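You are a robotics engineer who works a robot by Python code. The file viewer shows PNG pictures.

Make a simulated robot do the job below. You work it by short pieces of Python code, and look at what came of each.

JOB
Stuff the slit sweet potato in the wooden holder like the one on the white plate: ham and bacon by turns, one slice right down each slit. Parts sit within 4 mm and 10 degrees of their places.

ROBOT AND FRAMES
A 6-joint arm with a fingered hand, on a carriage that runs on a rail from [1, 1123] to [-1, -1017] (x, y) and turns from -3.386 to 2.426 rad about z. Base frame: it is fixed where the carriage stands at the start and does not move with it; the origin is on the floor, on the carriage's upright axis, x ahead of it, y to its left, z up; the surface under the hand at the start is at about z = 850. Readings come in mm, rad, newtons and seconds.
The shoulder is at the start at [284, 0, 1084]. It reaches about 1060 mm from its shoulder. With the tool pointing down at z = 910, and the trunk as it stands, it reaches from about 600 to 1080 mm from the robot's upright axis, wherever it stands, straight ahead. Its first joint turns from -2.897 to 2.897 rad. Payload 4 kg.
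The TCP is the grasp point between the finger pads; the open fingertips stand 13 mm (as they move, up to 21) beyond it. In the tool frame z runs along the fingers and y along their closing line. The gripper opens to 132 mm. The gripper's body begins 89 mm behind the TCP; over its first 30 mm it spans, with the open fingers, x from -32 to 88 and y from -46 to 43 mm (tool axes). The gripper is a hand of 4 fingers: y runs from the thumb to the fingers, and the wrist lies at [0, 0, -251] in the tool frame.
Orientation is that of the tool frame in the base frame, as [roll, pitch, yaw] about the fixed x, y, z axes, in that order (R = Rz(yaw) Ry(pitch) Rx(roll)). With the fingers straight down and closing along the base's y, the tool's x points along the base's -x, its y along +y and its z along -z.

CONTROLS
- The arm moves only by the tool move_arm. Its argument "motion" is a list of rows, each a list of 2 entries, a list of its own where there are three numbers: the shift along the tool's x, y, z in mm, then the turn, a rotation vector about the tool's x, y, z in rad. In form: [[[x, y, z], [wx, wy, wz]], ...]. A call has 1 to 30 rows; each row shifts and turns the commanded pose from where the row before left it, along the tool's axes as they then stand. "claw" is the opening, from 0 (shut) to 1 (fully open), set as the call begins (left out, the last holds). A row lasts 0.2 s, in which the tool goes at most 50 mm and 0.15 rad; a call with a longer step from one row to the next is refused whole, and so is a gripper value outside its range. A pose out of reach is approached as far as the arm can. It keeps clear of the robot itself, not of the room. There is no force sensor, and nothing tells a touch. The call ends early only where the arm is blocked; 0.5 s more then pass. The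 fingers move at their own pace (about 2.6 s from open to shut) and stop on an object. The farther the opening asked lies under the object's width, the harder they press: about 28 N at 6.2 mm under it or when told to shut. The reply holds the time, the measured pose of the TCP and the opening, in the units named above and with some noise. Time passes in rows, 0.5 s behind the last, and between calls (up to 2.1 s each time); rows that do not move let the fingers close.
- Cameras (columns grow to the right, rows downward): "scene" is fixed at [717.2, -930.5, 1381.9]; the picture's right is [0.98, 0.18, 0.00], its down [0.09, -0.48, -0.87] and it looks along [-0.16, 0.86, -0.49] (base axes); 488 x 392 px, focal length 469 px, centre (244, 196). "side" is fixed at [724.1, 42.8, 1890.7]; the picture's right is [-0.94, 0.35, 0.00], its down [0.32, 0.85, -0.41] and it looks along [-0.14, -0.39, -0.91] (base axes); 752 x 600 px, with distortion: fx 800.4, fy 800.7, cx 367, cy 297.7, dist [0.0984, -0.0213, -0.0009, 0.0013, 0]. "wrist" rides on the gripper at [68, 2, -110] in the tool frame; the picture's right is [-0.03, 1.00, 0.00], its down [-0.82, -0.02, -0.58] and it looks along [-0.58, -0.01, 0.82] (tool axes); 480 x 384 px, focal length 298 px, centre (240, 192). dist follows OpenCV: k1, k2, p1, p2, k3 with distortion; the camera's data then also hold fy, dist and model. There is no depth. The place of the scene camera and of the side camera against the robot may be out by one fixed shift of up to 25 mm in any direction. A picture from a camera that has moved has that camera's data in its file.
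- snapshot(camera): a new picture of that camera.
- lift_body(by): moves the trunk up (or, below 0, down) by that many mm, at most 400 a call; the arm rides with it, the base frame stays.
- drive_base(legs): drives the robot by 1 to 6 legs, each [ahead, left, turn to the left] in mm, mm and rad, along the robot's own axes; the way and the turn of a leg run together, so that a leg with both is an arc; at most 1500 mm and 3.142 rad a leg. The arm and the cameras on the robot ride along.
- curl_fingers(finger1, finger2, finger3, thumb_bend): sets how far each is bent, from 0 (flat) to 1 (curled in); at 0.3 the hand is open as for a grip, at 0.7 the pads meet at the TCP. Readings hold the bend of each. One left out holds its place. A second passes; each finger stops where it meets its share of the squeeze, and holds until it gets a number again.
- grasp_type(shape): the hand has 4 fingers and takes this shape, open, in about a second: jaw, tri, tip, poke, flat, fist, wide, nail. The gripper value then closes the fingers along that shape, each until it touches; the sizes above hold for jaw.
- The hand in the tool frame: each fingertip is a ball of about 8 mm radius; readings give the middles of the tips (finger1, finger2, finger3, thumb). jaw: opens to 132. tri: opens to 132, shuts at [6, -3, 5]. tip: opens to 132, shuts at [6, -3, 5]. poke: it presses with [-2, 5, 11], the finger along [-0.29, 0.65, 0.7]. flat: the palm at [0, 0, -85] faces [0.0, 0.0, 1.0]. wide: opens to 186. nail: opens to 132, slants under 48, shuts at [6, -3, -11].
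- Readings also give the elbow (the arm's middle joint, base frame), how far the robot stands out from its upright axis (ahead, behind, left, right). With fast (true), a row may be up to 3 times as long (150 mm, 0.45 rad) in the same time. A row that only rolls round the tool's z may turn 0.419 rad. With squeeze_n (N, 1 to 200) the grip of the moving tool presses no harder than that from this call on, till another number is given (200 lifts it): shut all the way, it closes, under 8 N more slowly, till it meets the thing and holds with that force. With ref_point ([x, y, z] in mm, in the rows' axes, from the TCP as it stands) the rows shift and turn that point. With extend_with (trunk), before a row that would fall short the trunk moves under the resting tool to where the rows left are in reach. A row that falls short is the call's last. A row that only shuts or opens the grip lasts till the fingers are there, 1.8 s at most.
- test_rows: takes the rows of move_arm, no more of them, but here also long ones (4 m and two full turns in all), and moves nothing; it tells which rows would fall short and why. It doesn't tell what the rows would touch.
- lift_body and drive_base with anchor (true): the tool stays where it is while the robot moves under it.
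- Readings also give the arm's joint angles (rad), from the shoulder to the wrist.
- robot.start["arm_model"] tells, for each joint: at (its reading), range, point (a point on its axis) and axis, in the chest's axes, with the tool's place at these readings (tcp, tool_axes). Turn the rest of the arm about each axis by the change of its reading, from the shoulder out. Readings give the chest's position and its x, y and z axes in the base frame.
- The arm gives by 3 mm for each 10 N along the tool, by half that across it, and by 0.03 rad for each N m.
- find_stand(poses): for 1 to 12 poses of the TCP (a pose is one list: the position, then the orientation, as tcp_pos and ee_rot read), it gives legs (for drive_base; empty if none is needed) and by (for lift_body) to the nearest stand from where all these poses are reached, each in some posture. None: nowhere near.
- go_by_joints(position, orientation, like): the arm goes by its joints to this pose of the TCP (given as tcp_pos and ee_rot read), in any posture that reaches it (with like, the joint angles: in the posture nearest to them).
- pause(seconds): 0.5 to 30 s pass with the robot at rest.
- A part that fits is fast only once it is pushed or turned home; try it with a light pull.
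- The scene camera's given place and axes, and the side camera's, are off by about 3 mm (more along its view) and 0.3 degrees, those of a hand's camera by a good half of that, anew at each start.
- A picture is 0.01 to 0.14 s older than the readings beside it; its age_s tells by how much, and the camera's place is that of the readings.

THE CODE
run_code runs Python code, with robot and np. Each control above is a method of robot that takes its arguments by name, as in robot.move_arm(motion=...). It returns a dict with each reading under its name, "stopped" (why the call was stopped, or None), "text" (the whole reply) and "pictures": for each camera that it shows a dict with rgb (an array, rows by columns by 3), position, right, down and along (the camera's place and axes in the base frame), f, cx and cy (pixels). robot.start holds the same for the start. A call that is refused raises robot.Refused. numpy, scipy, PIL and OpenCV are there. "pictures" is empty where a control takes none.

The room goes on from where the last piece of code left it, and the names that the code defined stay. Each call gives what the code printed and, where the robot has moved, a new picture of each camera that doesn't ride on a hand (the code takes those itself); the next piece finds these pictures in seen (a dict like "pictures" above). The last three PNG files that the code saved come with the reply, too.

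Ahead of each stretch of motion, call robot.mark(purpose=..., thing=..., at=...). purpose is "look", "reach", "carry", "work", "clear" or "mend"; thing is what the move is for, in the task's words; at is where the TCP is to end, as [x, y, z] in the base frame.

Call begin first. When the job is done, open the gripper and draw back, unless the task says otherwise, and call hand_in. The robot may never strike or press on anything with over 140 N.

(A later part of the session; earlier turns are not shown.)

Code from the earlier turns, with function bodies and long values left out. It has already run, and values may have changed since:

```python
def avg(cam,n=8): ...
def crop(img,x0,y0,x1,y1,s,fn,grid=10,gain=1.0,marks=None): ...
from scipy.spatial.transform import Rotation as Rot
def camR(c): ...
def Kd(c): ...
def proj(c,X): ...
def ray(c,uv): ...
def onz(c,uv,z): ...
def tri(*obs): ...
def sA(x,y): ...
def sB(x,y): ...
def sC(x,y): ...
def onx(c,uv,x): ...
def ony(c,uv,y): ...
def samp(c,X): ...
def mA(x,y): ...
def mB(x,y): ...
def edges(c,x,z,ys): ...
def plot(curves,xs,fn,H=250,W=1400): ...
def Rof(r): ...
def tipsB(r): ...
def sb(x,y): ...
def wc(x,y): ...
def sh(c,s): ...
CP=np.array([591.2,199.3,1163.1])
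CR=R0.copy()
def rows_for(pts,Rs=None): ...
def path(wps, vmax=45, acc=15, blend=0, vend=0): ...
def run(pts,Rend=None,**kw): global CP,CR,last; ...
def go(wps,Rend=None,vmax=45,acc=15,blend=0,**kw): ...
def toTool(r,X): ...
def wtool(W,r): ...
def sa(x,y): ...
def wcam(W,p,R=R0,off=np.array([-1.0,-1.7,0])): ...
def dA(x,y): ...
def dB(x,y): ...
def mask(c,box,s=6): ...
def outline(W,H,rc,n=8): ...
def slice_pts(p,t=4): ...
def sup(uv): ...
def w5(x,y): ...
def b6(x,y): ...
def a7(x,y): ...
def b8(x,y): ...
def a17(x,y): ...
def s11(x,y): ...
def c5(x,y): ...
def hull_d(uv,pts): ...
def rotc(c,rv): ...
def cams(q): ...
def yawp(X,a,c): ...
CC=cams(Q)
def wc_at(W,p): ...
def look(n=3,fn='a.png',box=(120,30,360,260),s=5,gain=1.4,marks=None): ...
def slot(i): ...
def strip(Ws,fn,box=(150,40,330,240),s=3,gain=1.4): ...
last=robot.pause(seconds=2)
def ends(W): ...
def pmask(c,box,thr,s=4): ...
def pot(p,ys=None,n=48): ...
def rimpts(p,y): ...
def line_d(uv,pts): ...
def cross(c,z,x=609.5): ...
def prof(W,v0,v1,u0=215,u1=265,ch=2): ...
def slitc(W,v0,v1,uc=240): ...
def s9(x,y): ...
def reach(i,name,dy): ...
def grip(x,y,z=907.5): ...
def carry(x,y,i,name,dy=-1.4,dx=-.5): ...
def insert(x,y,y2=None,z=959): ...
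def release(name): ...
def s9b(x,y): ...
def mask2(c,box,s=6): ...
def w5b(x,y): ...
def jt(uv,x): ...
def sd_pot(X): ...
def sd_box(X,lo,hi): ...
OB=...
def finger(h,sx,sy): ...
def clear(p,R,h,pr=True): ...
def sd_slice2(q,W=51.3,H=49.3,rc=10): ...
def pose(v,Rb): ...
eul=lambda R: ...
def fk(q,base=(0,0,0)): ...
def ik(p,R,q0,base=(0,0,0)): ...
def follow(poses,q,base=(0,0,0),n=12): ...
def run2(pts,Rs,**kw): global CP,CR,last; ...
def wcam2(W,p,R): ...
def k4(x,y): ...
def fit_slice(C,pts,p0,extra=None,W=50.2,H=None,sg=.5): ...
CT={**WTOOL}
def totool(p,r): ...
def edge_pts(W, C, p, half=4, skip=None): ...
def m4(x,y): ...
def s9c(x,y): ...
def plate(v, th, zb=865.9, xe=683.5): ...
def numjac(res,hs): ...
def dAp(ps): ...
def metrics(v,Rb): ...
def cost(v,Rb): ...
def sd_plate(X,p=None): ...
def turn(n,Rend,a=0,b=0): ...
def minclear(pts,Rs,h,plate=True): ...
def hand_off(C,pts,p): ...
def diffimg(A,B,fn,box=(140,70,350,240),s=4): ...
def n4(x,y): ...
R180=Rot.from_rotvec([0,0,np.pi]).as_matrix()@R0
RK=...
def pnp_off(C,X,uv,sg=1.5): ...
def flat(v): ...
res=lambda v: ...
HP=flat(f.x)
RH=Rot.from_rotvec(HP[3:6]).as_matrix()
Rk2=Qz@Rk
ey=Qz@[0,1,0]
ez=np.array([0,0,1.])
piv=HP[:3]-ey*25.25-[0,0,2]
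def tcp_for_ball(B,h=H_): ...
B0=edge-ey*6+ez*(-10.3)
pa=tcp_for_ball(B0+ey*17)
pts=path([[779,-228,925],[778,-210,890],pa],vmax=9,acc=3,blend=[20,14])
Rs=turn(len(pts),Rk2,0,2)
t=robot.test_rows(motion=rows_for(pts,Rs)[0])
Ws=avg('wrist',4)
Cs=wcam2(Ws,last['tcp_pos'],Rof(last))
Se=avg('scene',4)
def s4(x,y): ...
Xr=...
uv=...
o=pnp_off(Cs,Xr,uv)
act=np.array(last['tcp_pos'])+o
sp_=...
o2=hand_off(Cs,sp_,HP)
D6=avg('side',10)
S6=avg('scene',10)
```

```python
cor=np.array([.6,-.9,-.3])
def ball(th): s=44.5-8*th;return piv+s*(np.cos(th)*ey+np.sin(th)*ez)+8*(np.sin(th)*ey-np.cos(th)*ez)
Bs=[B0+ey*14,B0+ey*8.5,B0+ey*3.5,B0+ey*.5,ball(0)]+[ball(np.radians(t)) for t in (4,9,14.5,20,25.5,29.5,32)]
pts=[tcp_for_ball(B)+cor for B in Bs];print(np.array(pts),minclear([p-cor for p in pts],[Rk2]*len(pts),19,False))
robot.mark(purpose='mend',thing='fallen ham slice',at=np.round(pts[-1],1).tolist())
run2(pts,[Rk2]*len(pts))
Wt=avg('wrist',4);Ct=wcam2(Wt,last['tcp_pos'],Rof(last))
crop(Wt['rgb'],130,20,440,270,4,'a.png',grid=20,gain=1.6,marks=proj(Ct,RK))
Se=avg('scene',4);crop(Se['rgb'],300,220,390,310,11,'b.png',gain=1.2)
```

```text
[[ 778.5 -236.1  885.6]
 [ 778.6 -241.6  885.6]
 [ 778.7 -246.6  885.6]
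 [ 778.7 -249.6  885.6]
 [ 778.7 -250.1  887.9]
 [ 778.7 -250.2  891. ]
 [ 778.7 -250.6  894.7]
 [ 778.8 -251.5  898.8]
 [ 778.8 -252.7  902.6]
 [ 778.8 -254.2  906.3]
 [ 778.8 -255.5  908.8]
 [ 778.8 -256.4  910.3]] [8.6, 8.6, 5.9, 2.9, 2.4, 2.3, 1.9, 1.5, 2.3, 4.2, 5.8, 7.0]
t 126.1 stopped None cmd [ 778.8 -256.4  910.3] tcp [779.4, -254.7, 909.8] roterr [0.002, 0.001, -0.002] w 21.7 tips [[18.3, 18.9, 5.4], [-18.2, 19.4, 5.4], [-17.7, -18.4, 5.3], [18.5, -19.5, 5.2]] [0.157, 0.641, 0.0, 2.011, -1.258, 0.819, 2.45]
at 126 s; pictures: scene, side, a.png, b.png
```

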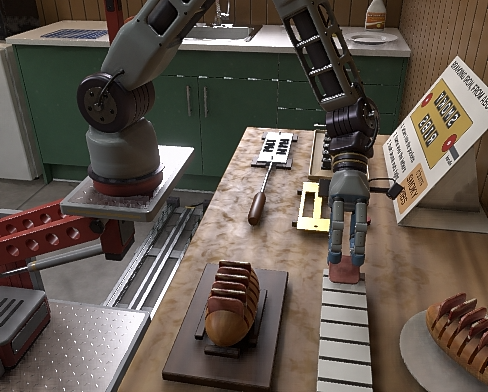

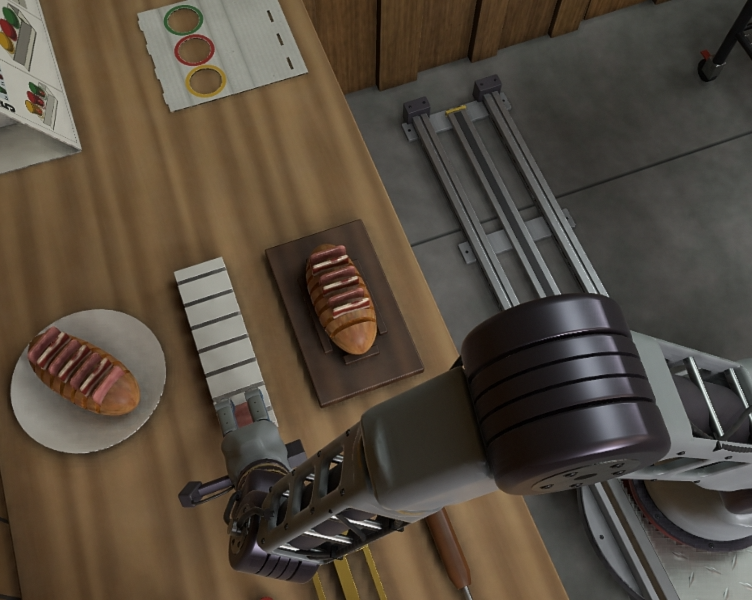

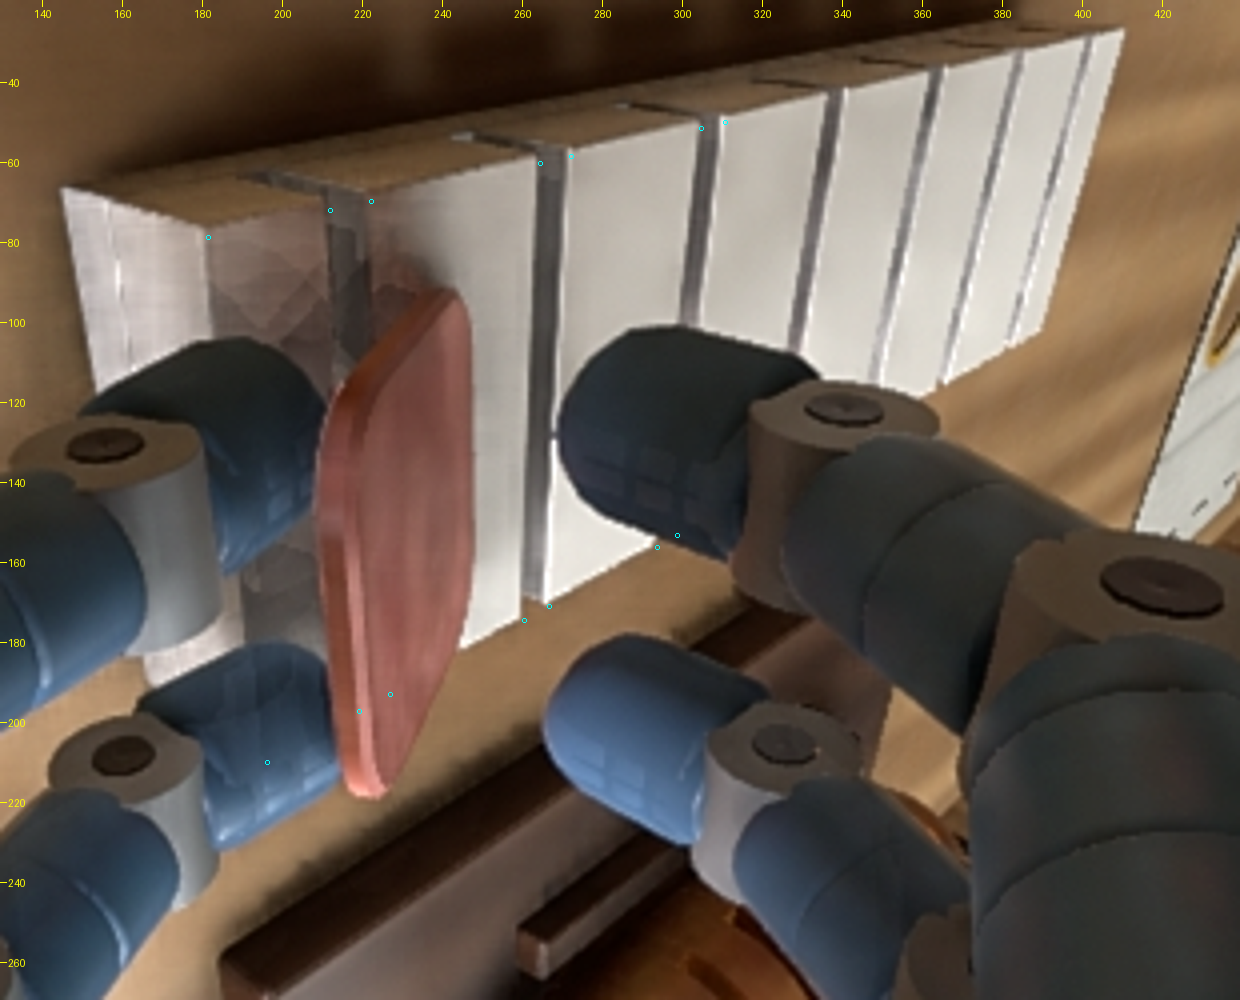

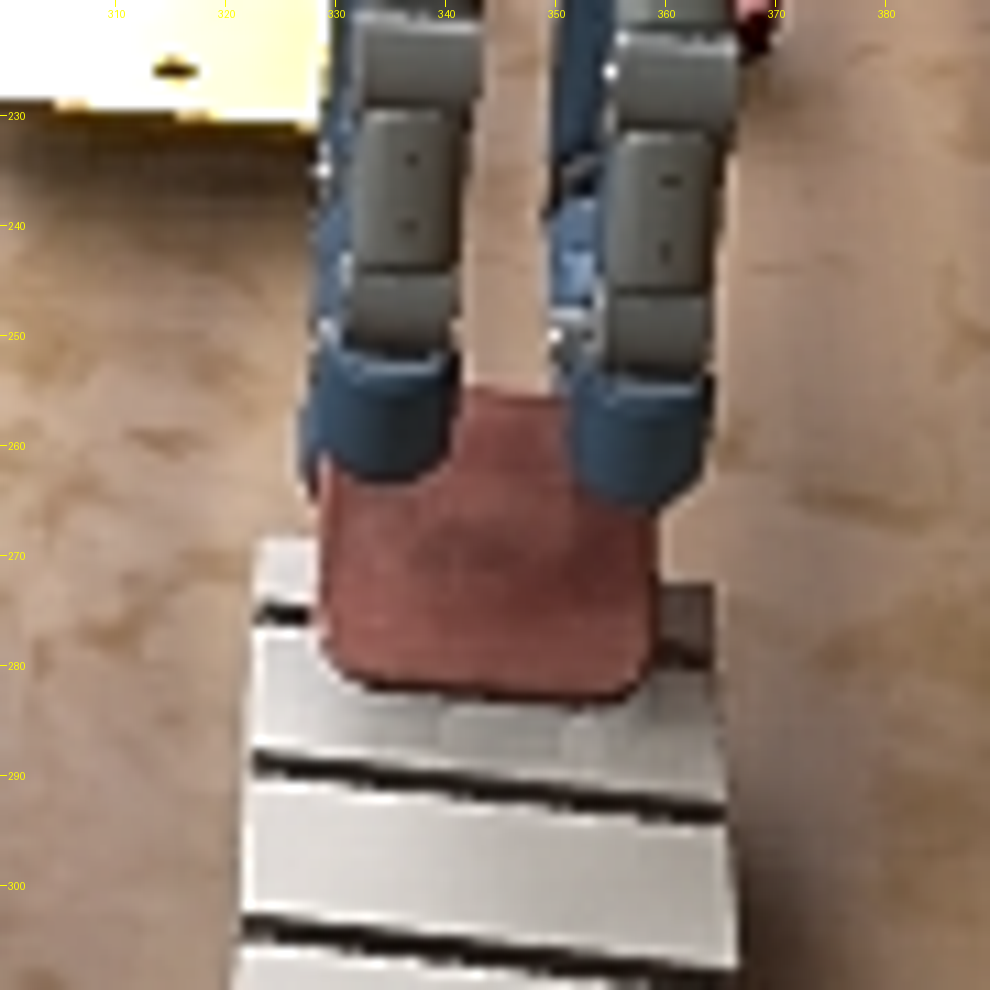

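```python
tp=[s4(*p) for p in [(440,287),(462,298),(472,335),(473,450),(474,570),(462,640),(425,715),(392,785),(372,799),(345,790),(332,710),(321,590),(315,505),(322,430),(345,378),(395,325)]]
th=np.radians(31);R_=Rot.from_rotvec([th,0,0]).as_matrix()@RH
c_=piv+25.25*(np.cos(th)*ey+np.sin(th)*ez)+[0,-1,1.7]
pt0=totool(np.r_[c_,Rot.from_matrix(R_).as_rotvec(),50.5,50.2,10],last)
pt=fit_slice(CT,tp,pt0,extra=lambda p,X:np.r_[(p[6]-50.5)/.2,Rot.from_matrix(Rot.from_rotvec(pt0[3:6]).as_matrix().T@Rot.from_rotvec(p[3:6]).as_matrix()).as_rotvec()/.05])
Rt=Rot.from_rotvec(pt[3:6]).as_matrix();print(np.round(pt,2).tolist(),np.round(Rt,3).tolist());print((np.array(last['fingertips'])-pt[:3])@Rt)
```

```text
rms 0.7848423369389292
[-0.76, -4.61, 18.68, -1.39, -1.4, -1.07, 50.51, 50.2, 10.0] [[-0.003, 1.0, -0.008], [0.25, 0.008, 0.968], [0.968, 0.001, -0.25]]
[[ -7.   19.2  25.9]
 [ -6.8 -17.2  26.7]
 [-16.3 -17.1  -9.9]
 [-16.8  19.1 -11.2]]
at 126 s; pictures: none, as the robot has not moved
```

```python
p0=CP.copy()
run2([p0+CR@np.array([-.6,1.3,0])*min(1,(k+1)/5) for k in range(12)],[CR]*12,claw=1.8/132,squeeze_n=6)
Wu=avg('wrist',3)
crop(Wu['rgb'],170,40,330,240,5,'a.png',grid=20,gain=1.6)
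```

```text
t 128.6 stopped None cmd [ 778.3 -257.3  911.2] tcp [778.8, -255.0, 910.4] roterr [0.002, 0.001, -0.002] w 0.3 tips [[17.7, 7.6, 4.4], [-18.2, 7.5, 5.1], [-18.4, -8.2, 5.6], [17.2, -7.1, 5.1]] [0.157, 0.637, 0.0, 2.014, -1.258, 0.819, 2.45]
at 129 s; pictures: scene, side, a.png
```

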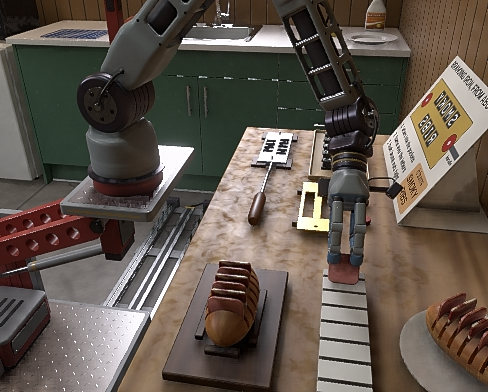

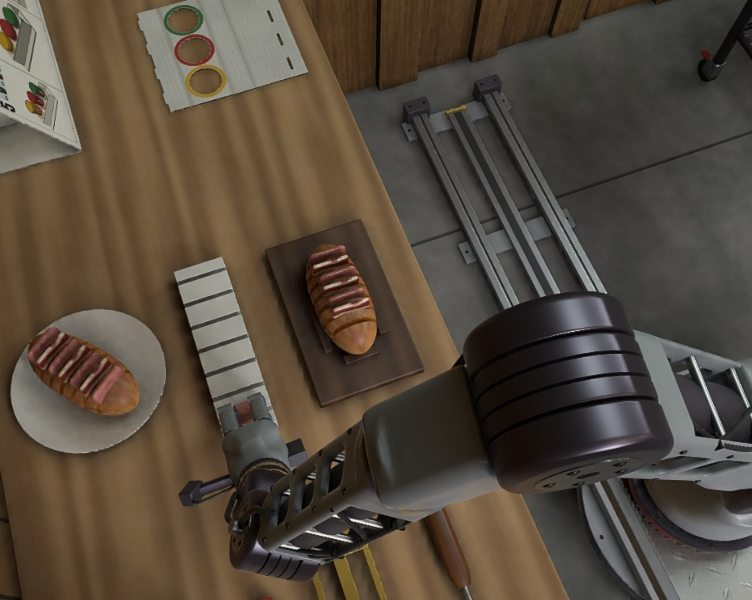

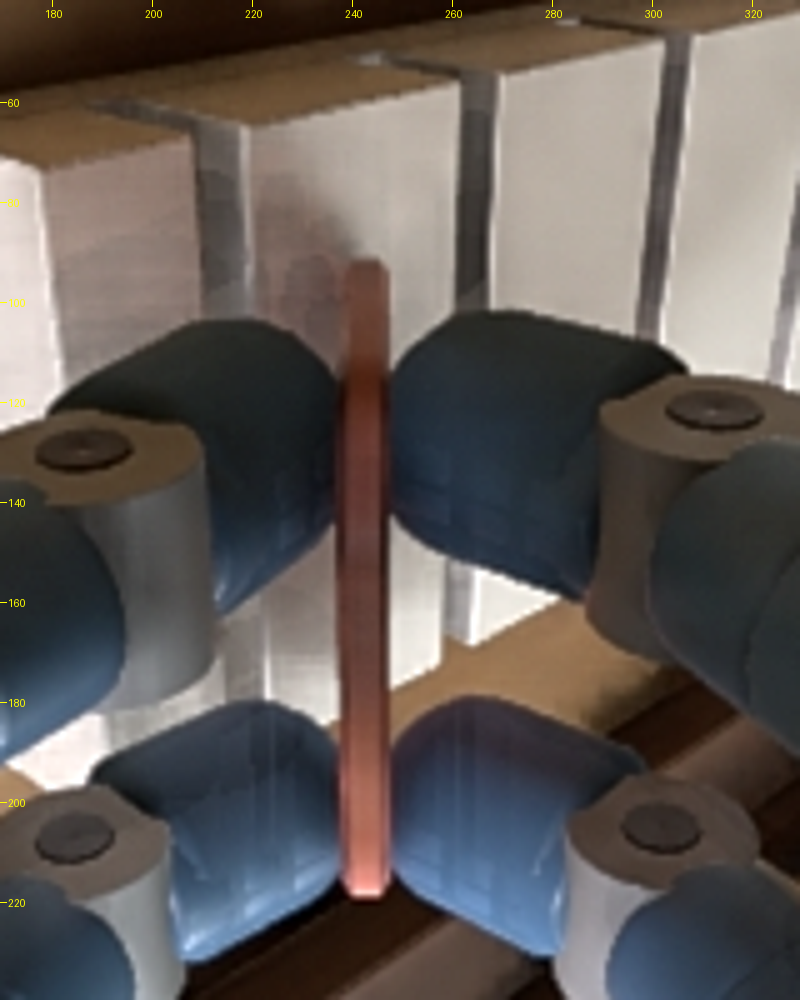

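```python
robot.mark(purpose='carry',thing='ham slice',at=[610.5,-326.8,959])
pts=path([[778,-255,975],[611,-327.0,1000],[611,-327.0,977]],vmax=18,acc=3.5,blend=[45,18]);Rs=turn(len(pts),R180,2,5)
ol=outline(50.2,50.5,10);Xh=np.c_[ol[:,0]-.7,0*ol[:,0],ol[:,1]+19.5]
print([round(min(float(f(p+Xh@R.T).min()) for f in OB.values()),1) for p,R in zip(pts,Rs)])
run2(pts,Rs)
Wv=avg('wrist',3);rv_=last
crop(Wv['rgb'],170,30,330,230,6,'a.png',grid=20,gain=1.5)
print([slitc(Wv,v,v+5) for v in(58,68,78)])
Se=avg('scene',4);crop(Se['rgb'],200,215,275,300,11,'b.png',gain=1.4)
```

```text
rows 19 max turn 0.081
[2.7, 8.5, 16.4, 27.2, 40.7, 52.5, 59.1, 61.1, 63.3, 60.9, 48.2, 38.1, 31.7, 27.1, 21.6, 16.1, 14.6, 10.1, 8.0]
t 132.8 stopped None cmd [ 611. -327.  977.] tcp [610.6, -326.2, 976.1] roterr [-0.003, -0.004, 0.002] w 1.8 tips [[17.7, 7.6, 4.4], [-18.2, 7.5, 5.1], [-18.4, -8.2, 5.6], [18.2, -8.2, 5.1]] [0.78, 0.328, 0.0, 2.054, -0.007, 0.763, 0.796]
[(np.float64(226.0), np.float64(229.7), np.float64(227.8)), (np.float64(238.7), np.float64(247.2), np.float64(242.9)), (np.float64(238.5), np.float64(247.3), np.float64(242.9))]
at 133 s; pictures: scene, side, a.png, b.png
```

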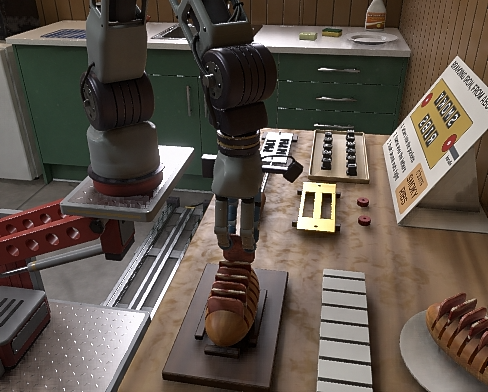

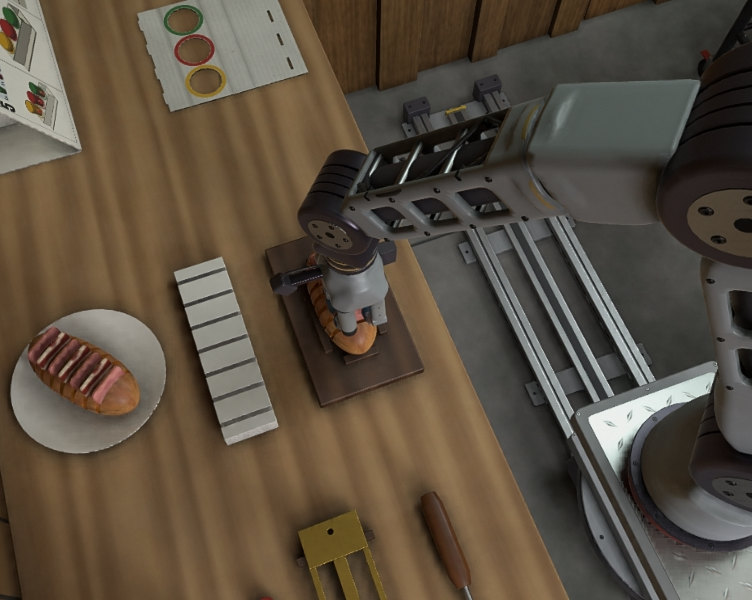

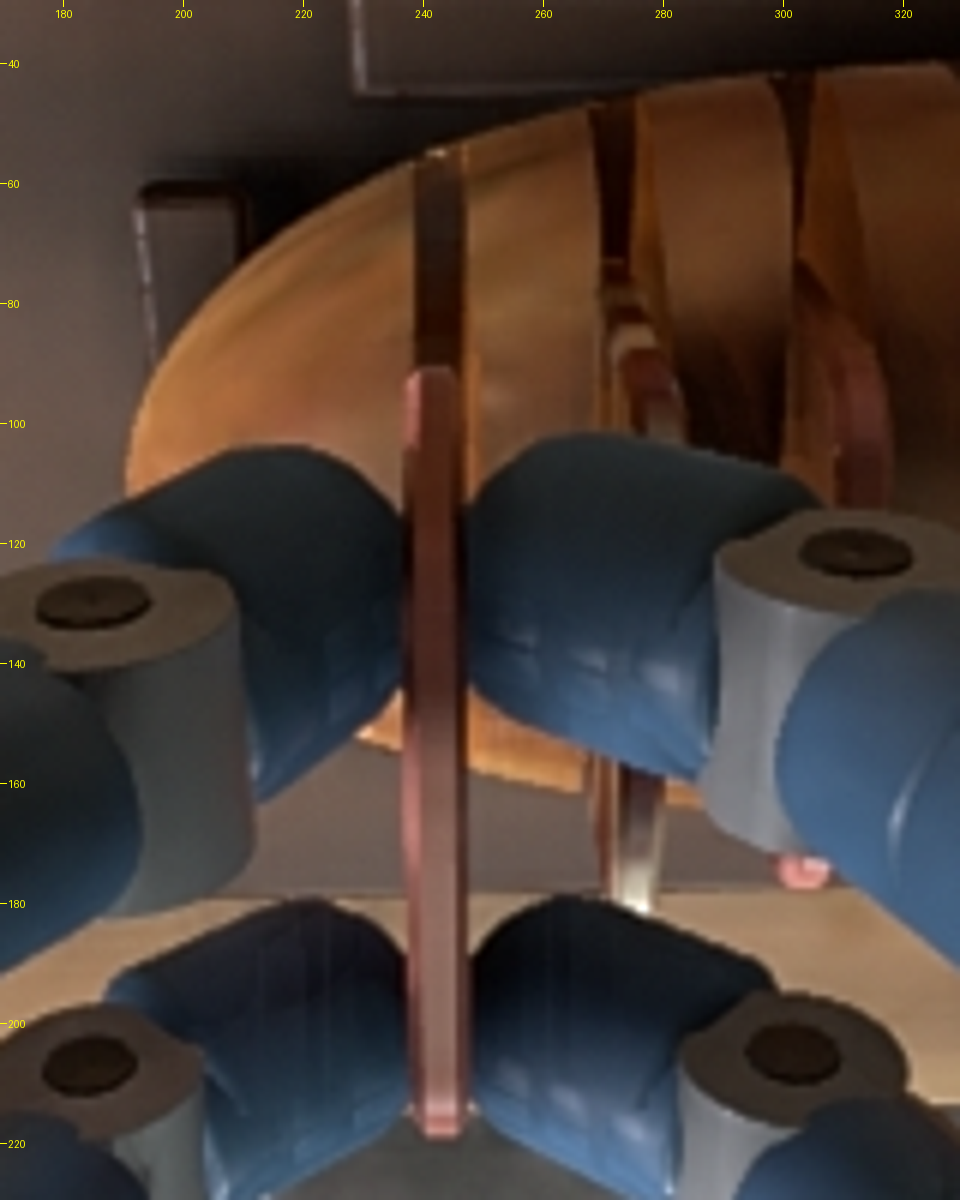

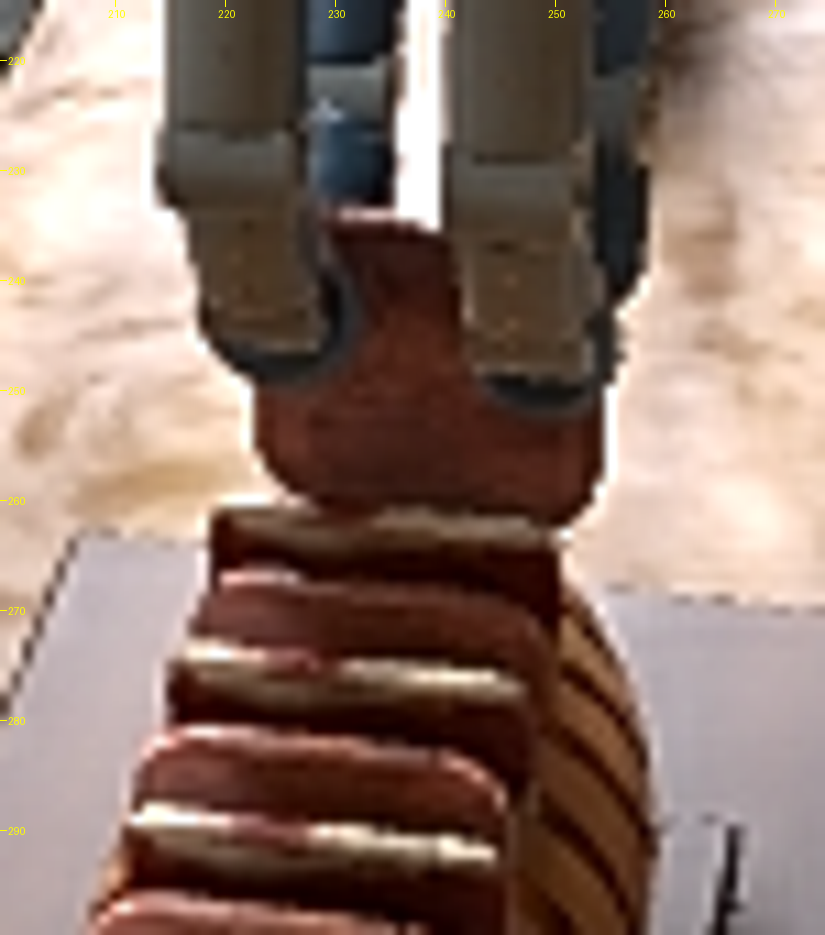

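```python
def s11b(x,y): return (200+x/11-.5,215+y/11-.5)
print('held ham sides',ony(CC['S'],s11b(254,430),-328),ony(CC['S'],s11b(606,440),-325))
zs=[975.5,973,969.5,965.5,961.5,958]
run2([np.array([609.8,-327.8+.05*k,z]) for k,z in enumerate(zs)],[CR]*6)
Ww=avg('wrist',3);rw=last
crop(Ww['rgb'],170,30,330,230,6,'a.png',grid=20,gain=1.7)
print([slitc(Ww,v,v+5) for v in(72,80)])
Se=avg('scene',4);crop(Se['rgb'],200,215,275,300,11,'b.png',gain=1.4)
```

```text
held ham sides [ 584.1 -328.   945.3] [ 635.  -325.   947.7]
t 134.3 stopped None cmd [ 609.8 -327.6  958. ] tcp [610.4, -326.3, 957.6] roterr [-0.003, -0.004, 0.002] w 1.8 tips [[17.7, 7.6, 4.4], [-18.2, 7.5, 5.1], [-18.4, -8.2, 5.6], [18.2, -8.2, 5.1]] [0.784, 0.358, 0.0, 2.073, -0.007, 0.714, 0.794]
[(np.float64(237.5), np.float64(247.2), np.float64(242.3)), (np.float64(237.6), np.float64(246.9), np.float64(242.2))]
at 134 s; pictures: scene, side, a.png, b.png
```

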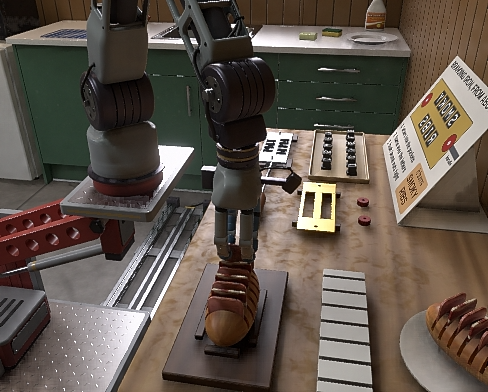

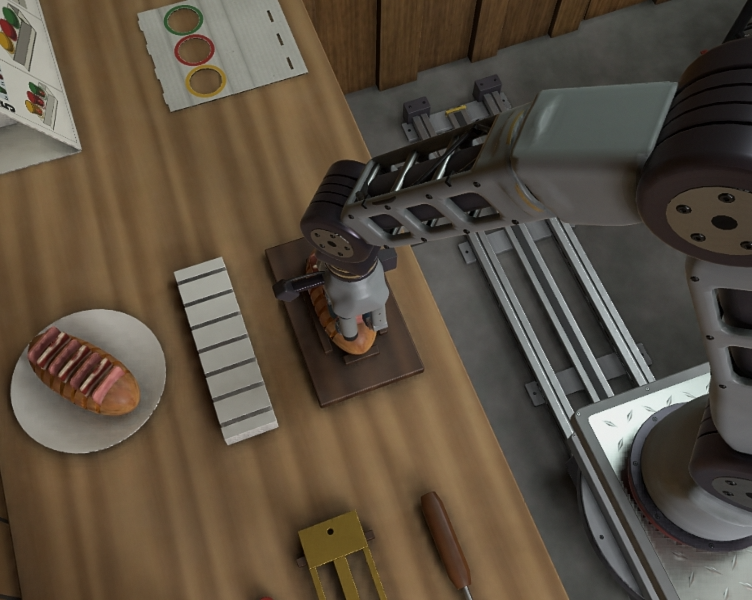

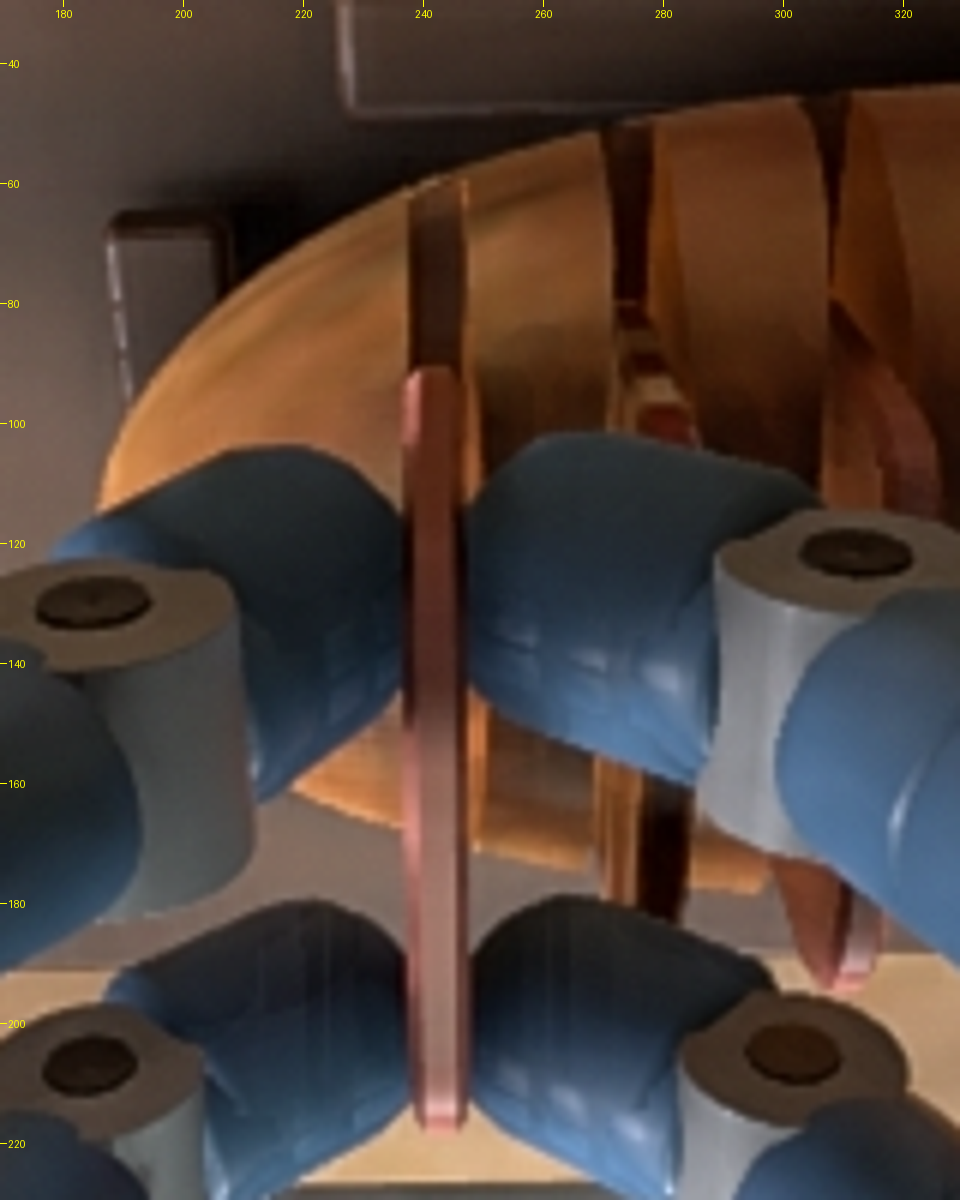

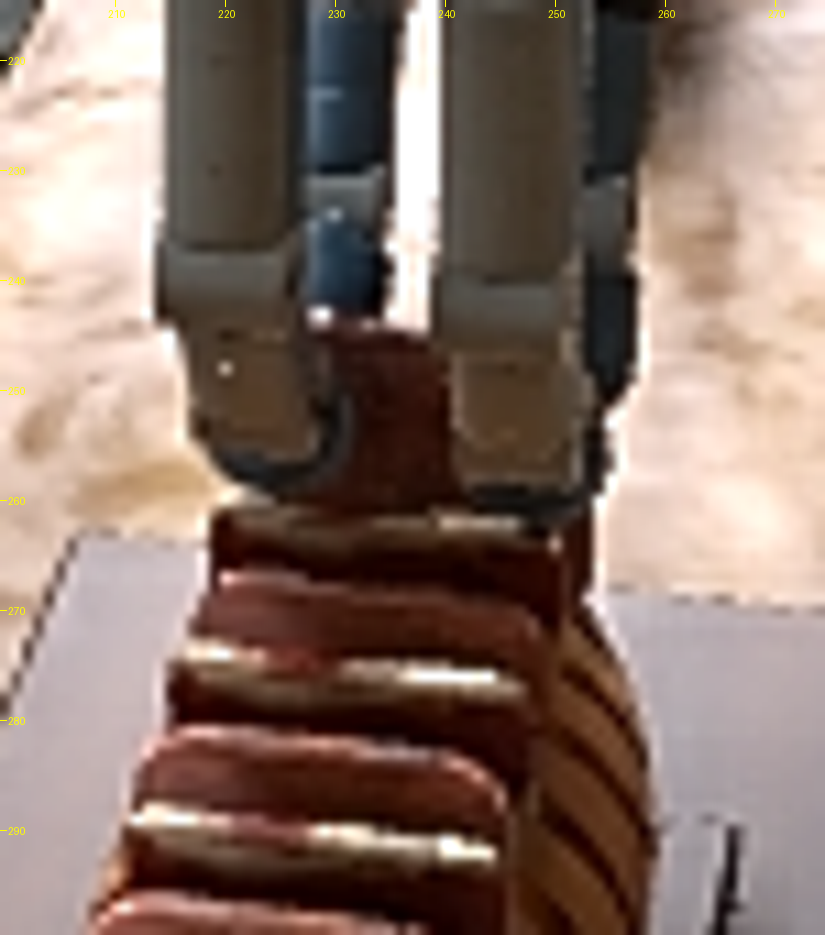

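```python
robot.mark(purpose='clear',thing='ham slice',at=[609.8,-327.6,995])
pts=[CP+[0,0,.5]]+path([[CP[0],CP[1],995]],vmax=12,acc=4)
run2(pts,[CR]*len(pts),claw=9/132)
Wx=avg('wrist',8);rx=last
crop(Wx['rgb'],170,15,450,215,5,'a.png',grid=20,gain=1.8)
S7=avg('scene',10);crop(S7['rgb'],195,245,270,350,10,'b.png',gain=1.6)
```

```text
t 136.8 stopped None cmd [ 609.8 -327.6  995. ] tcp [608.1, -325.9, 994.0] roterr [-0.003, -0.004, 0.002] w 9.4 tips [[17.2, 11.8, 5.1], [-17.8, 12.3, 5.3], [-18.4, -11.5, 5.1], [17.4, -11.2, 5.2]] [0.784, 0.297, 0.0, 2.039, -0.007, 0.808, 0.792]
at 137 s; pictures: scene, side, a.png, b.png
```

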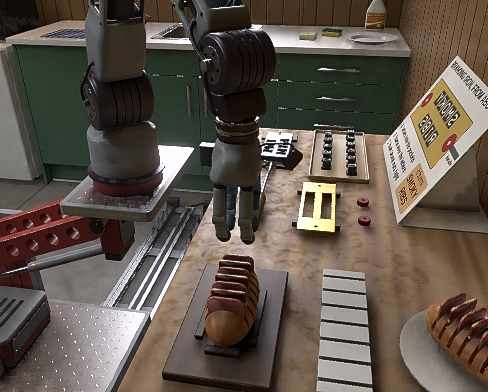

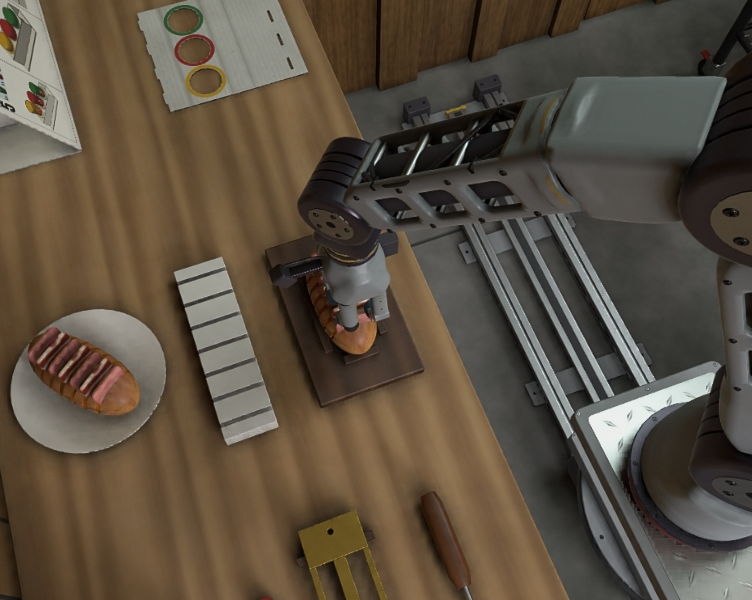

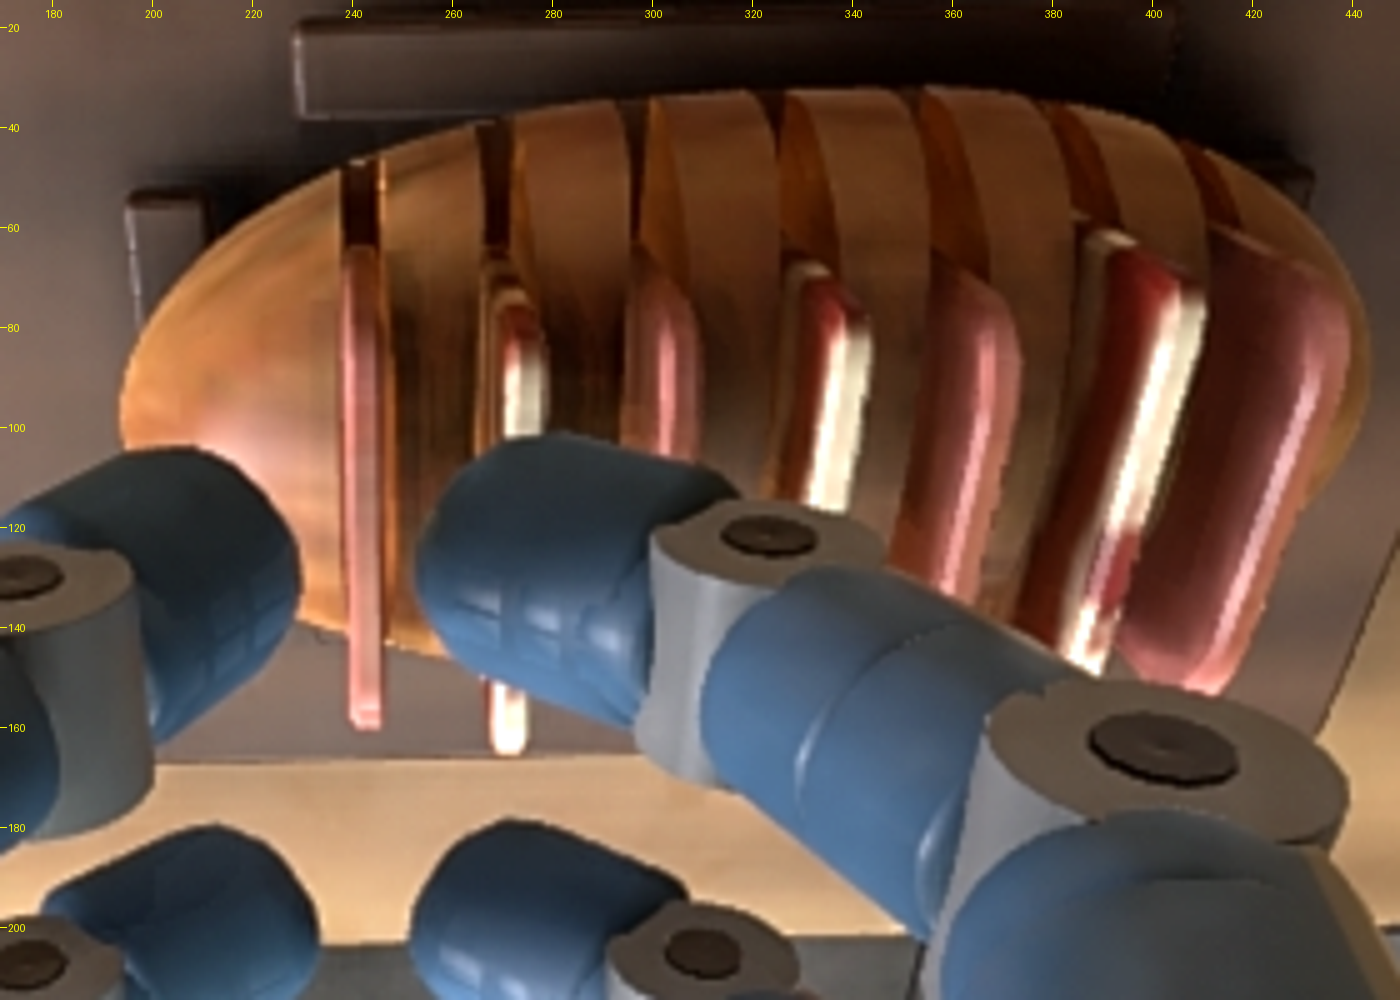

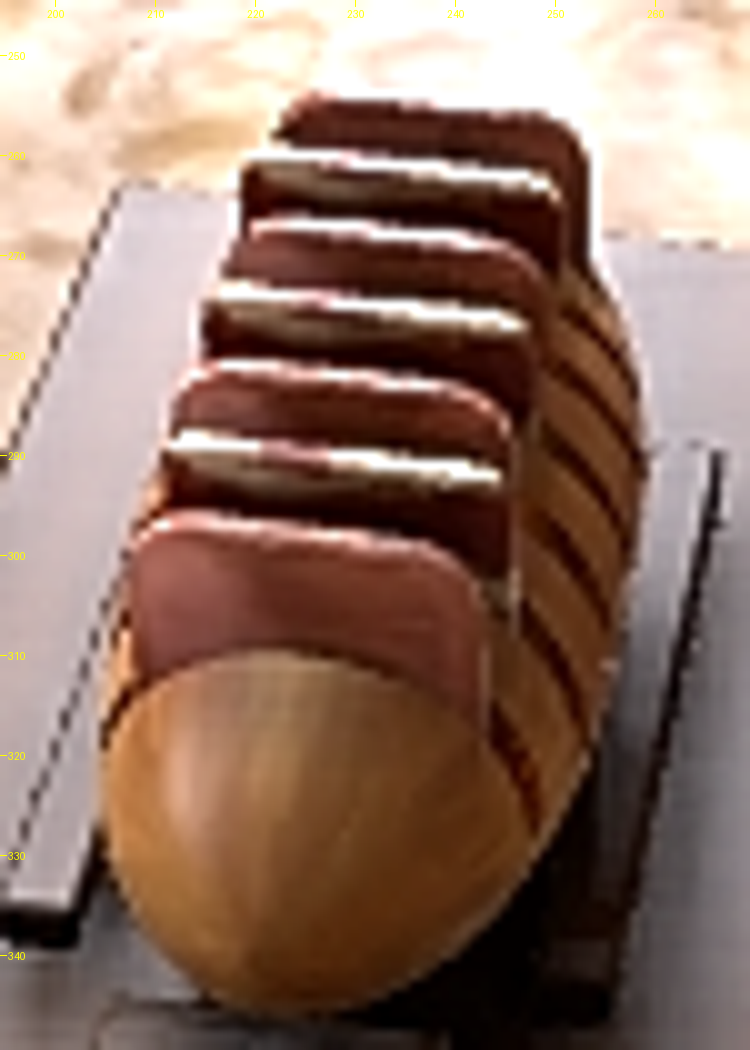

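```python
import inspect
from PIL import Image, ImageDraw
import cv2
Cx=wcam2(Wx,np.array(last['tcp_pos']),Rof(last))
print({k:Cx[k] for k in ['position','right','down','along','f','cx','cy']})
ys=[-326.5,-343.5,-360.5,-377.6,-394.6,-411.6,-428.6]
def over(C,img,box,s,fn,xc=609.7,ylist=ys,gain=1.0):
    x0,y0,x1,y1=box
    im=np.clip(np.asarray(img,float)*gain,0,255).astype(np.uint8)[y0:y1,x0:x1]
    im=cv2.resize(im,None,fx=s,fy=s,interpolation=cv2.INTER_CUBIC)
    for y in ylist:
        for dx in(-25.1,25.1):
            for dy in (-2,2):
                u=np.array(proj(C,np.array([xc+dx,y+dy,945.]))).ravel()
                cv2.circle(im,(int((u[0]+.5-x0)*s),int((u[1]+.5-y0)*s)),2,(0,255,0),-1)
    Image.fromarray(im).save(fn)
for y in ys: print(proj(Cx,np.array([609.7-25,y,945.])),proj(Cx,np.array([609.7+25,y,945.])))
over(Cx,Wx['fl'],(0,0,480,384),2,'a.png')
```

```text
{'position': array([ 675.8, -326.5, 1103.9]), 'right': array([-0., -1.,  0.]), 'down': array([-0.8,  0. ,  0.6]), 'along': array([-0.6,  0. , -0.8]), 'f': 297.6, 'cx': 240.0, 'cy': 192.0}
[[242.7 163.5]] [[240.8  79. ]]
[[270.5 162.8]] [[273.8  78.1]]
[[298.3 162.2]] [[306.9  77.2]]
[[326.3 161.5]] [[340.2  76.3]]
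[[354.3 160.8]] [[373.5  75.4]]
[[382.3 160.2]] [[406.9  74.5]]
[[410.4 159.5]] [[440.3  73.6]]
at 137 s; pictures: a.png
```

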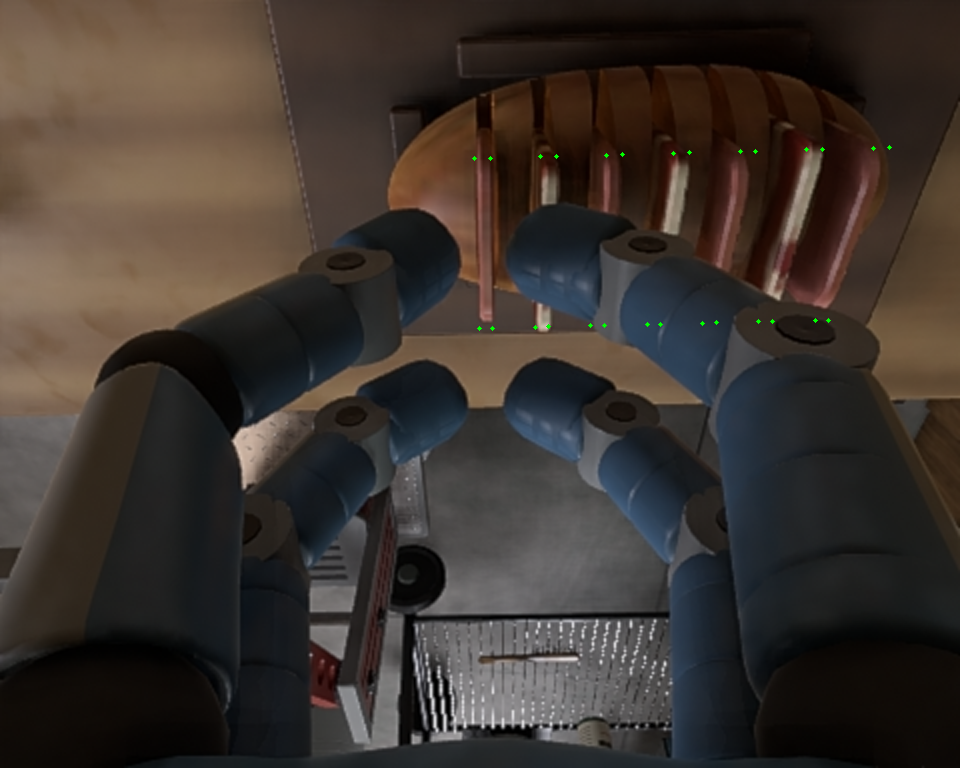

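```python
crop(Wx['fl'],220,20,340,180,7,'a.png',gain=1.8)
crop(Wx['fl'],320,20,460,180,7,'b.png',gain=1.8)
P=np.array(proj(CC['S'],np.array([609.7,-377,925.]))).ravel();print(P)
crop(S7['fl'],int(P[0])-45,int(P[1])-45,int(P[0])+45,int(P[1])+45,11,'c.png',gain=1.3)
```

```text
[232.5 285.2]
at 137 s; pictures: a.png, b.png, c.png
```

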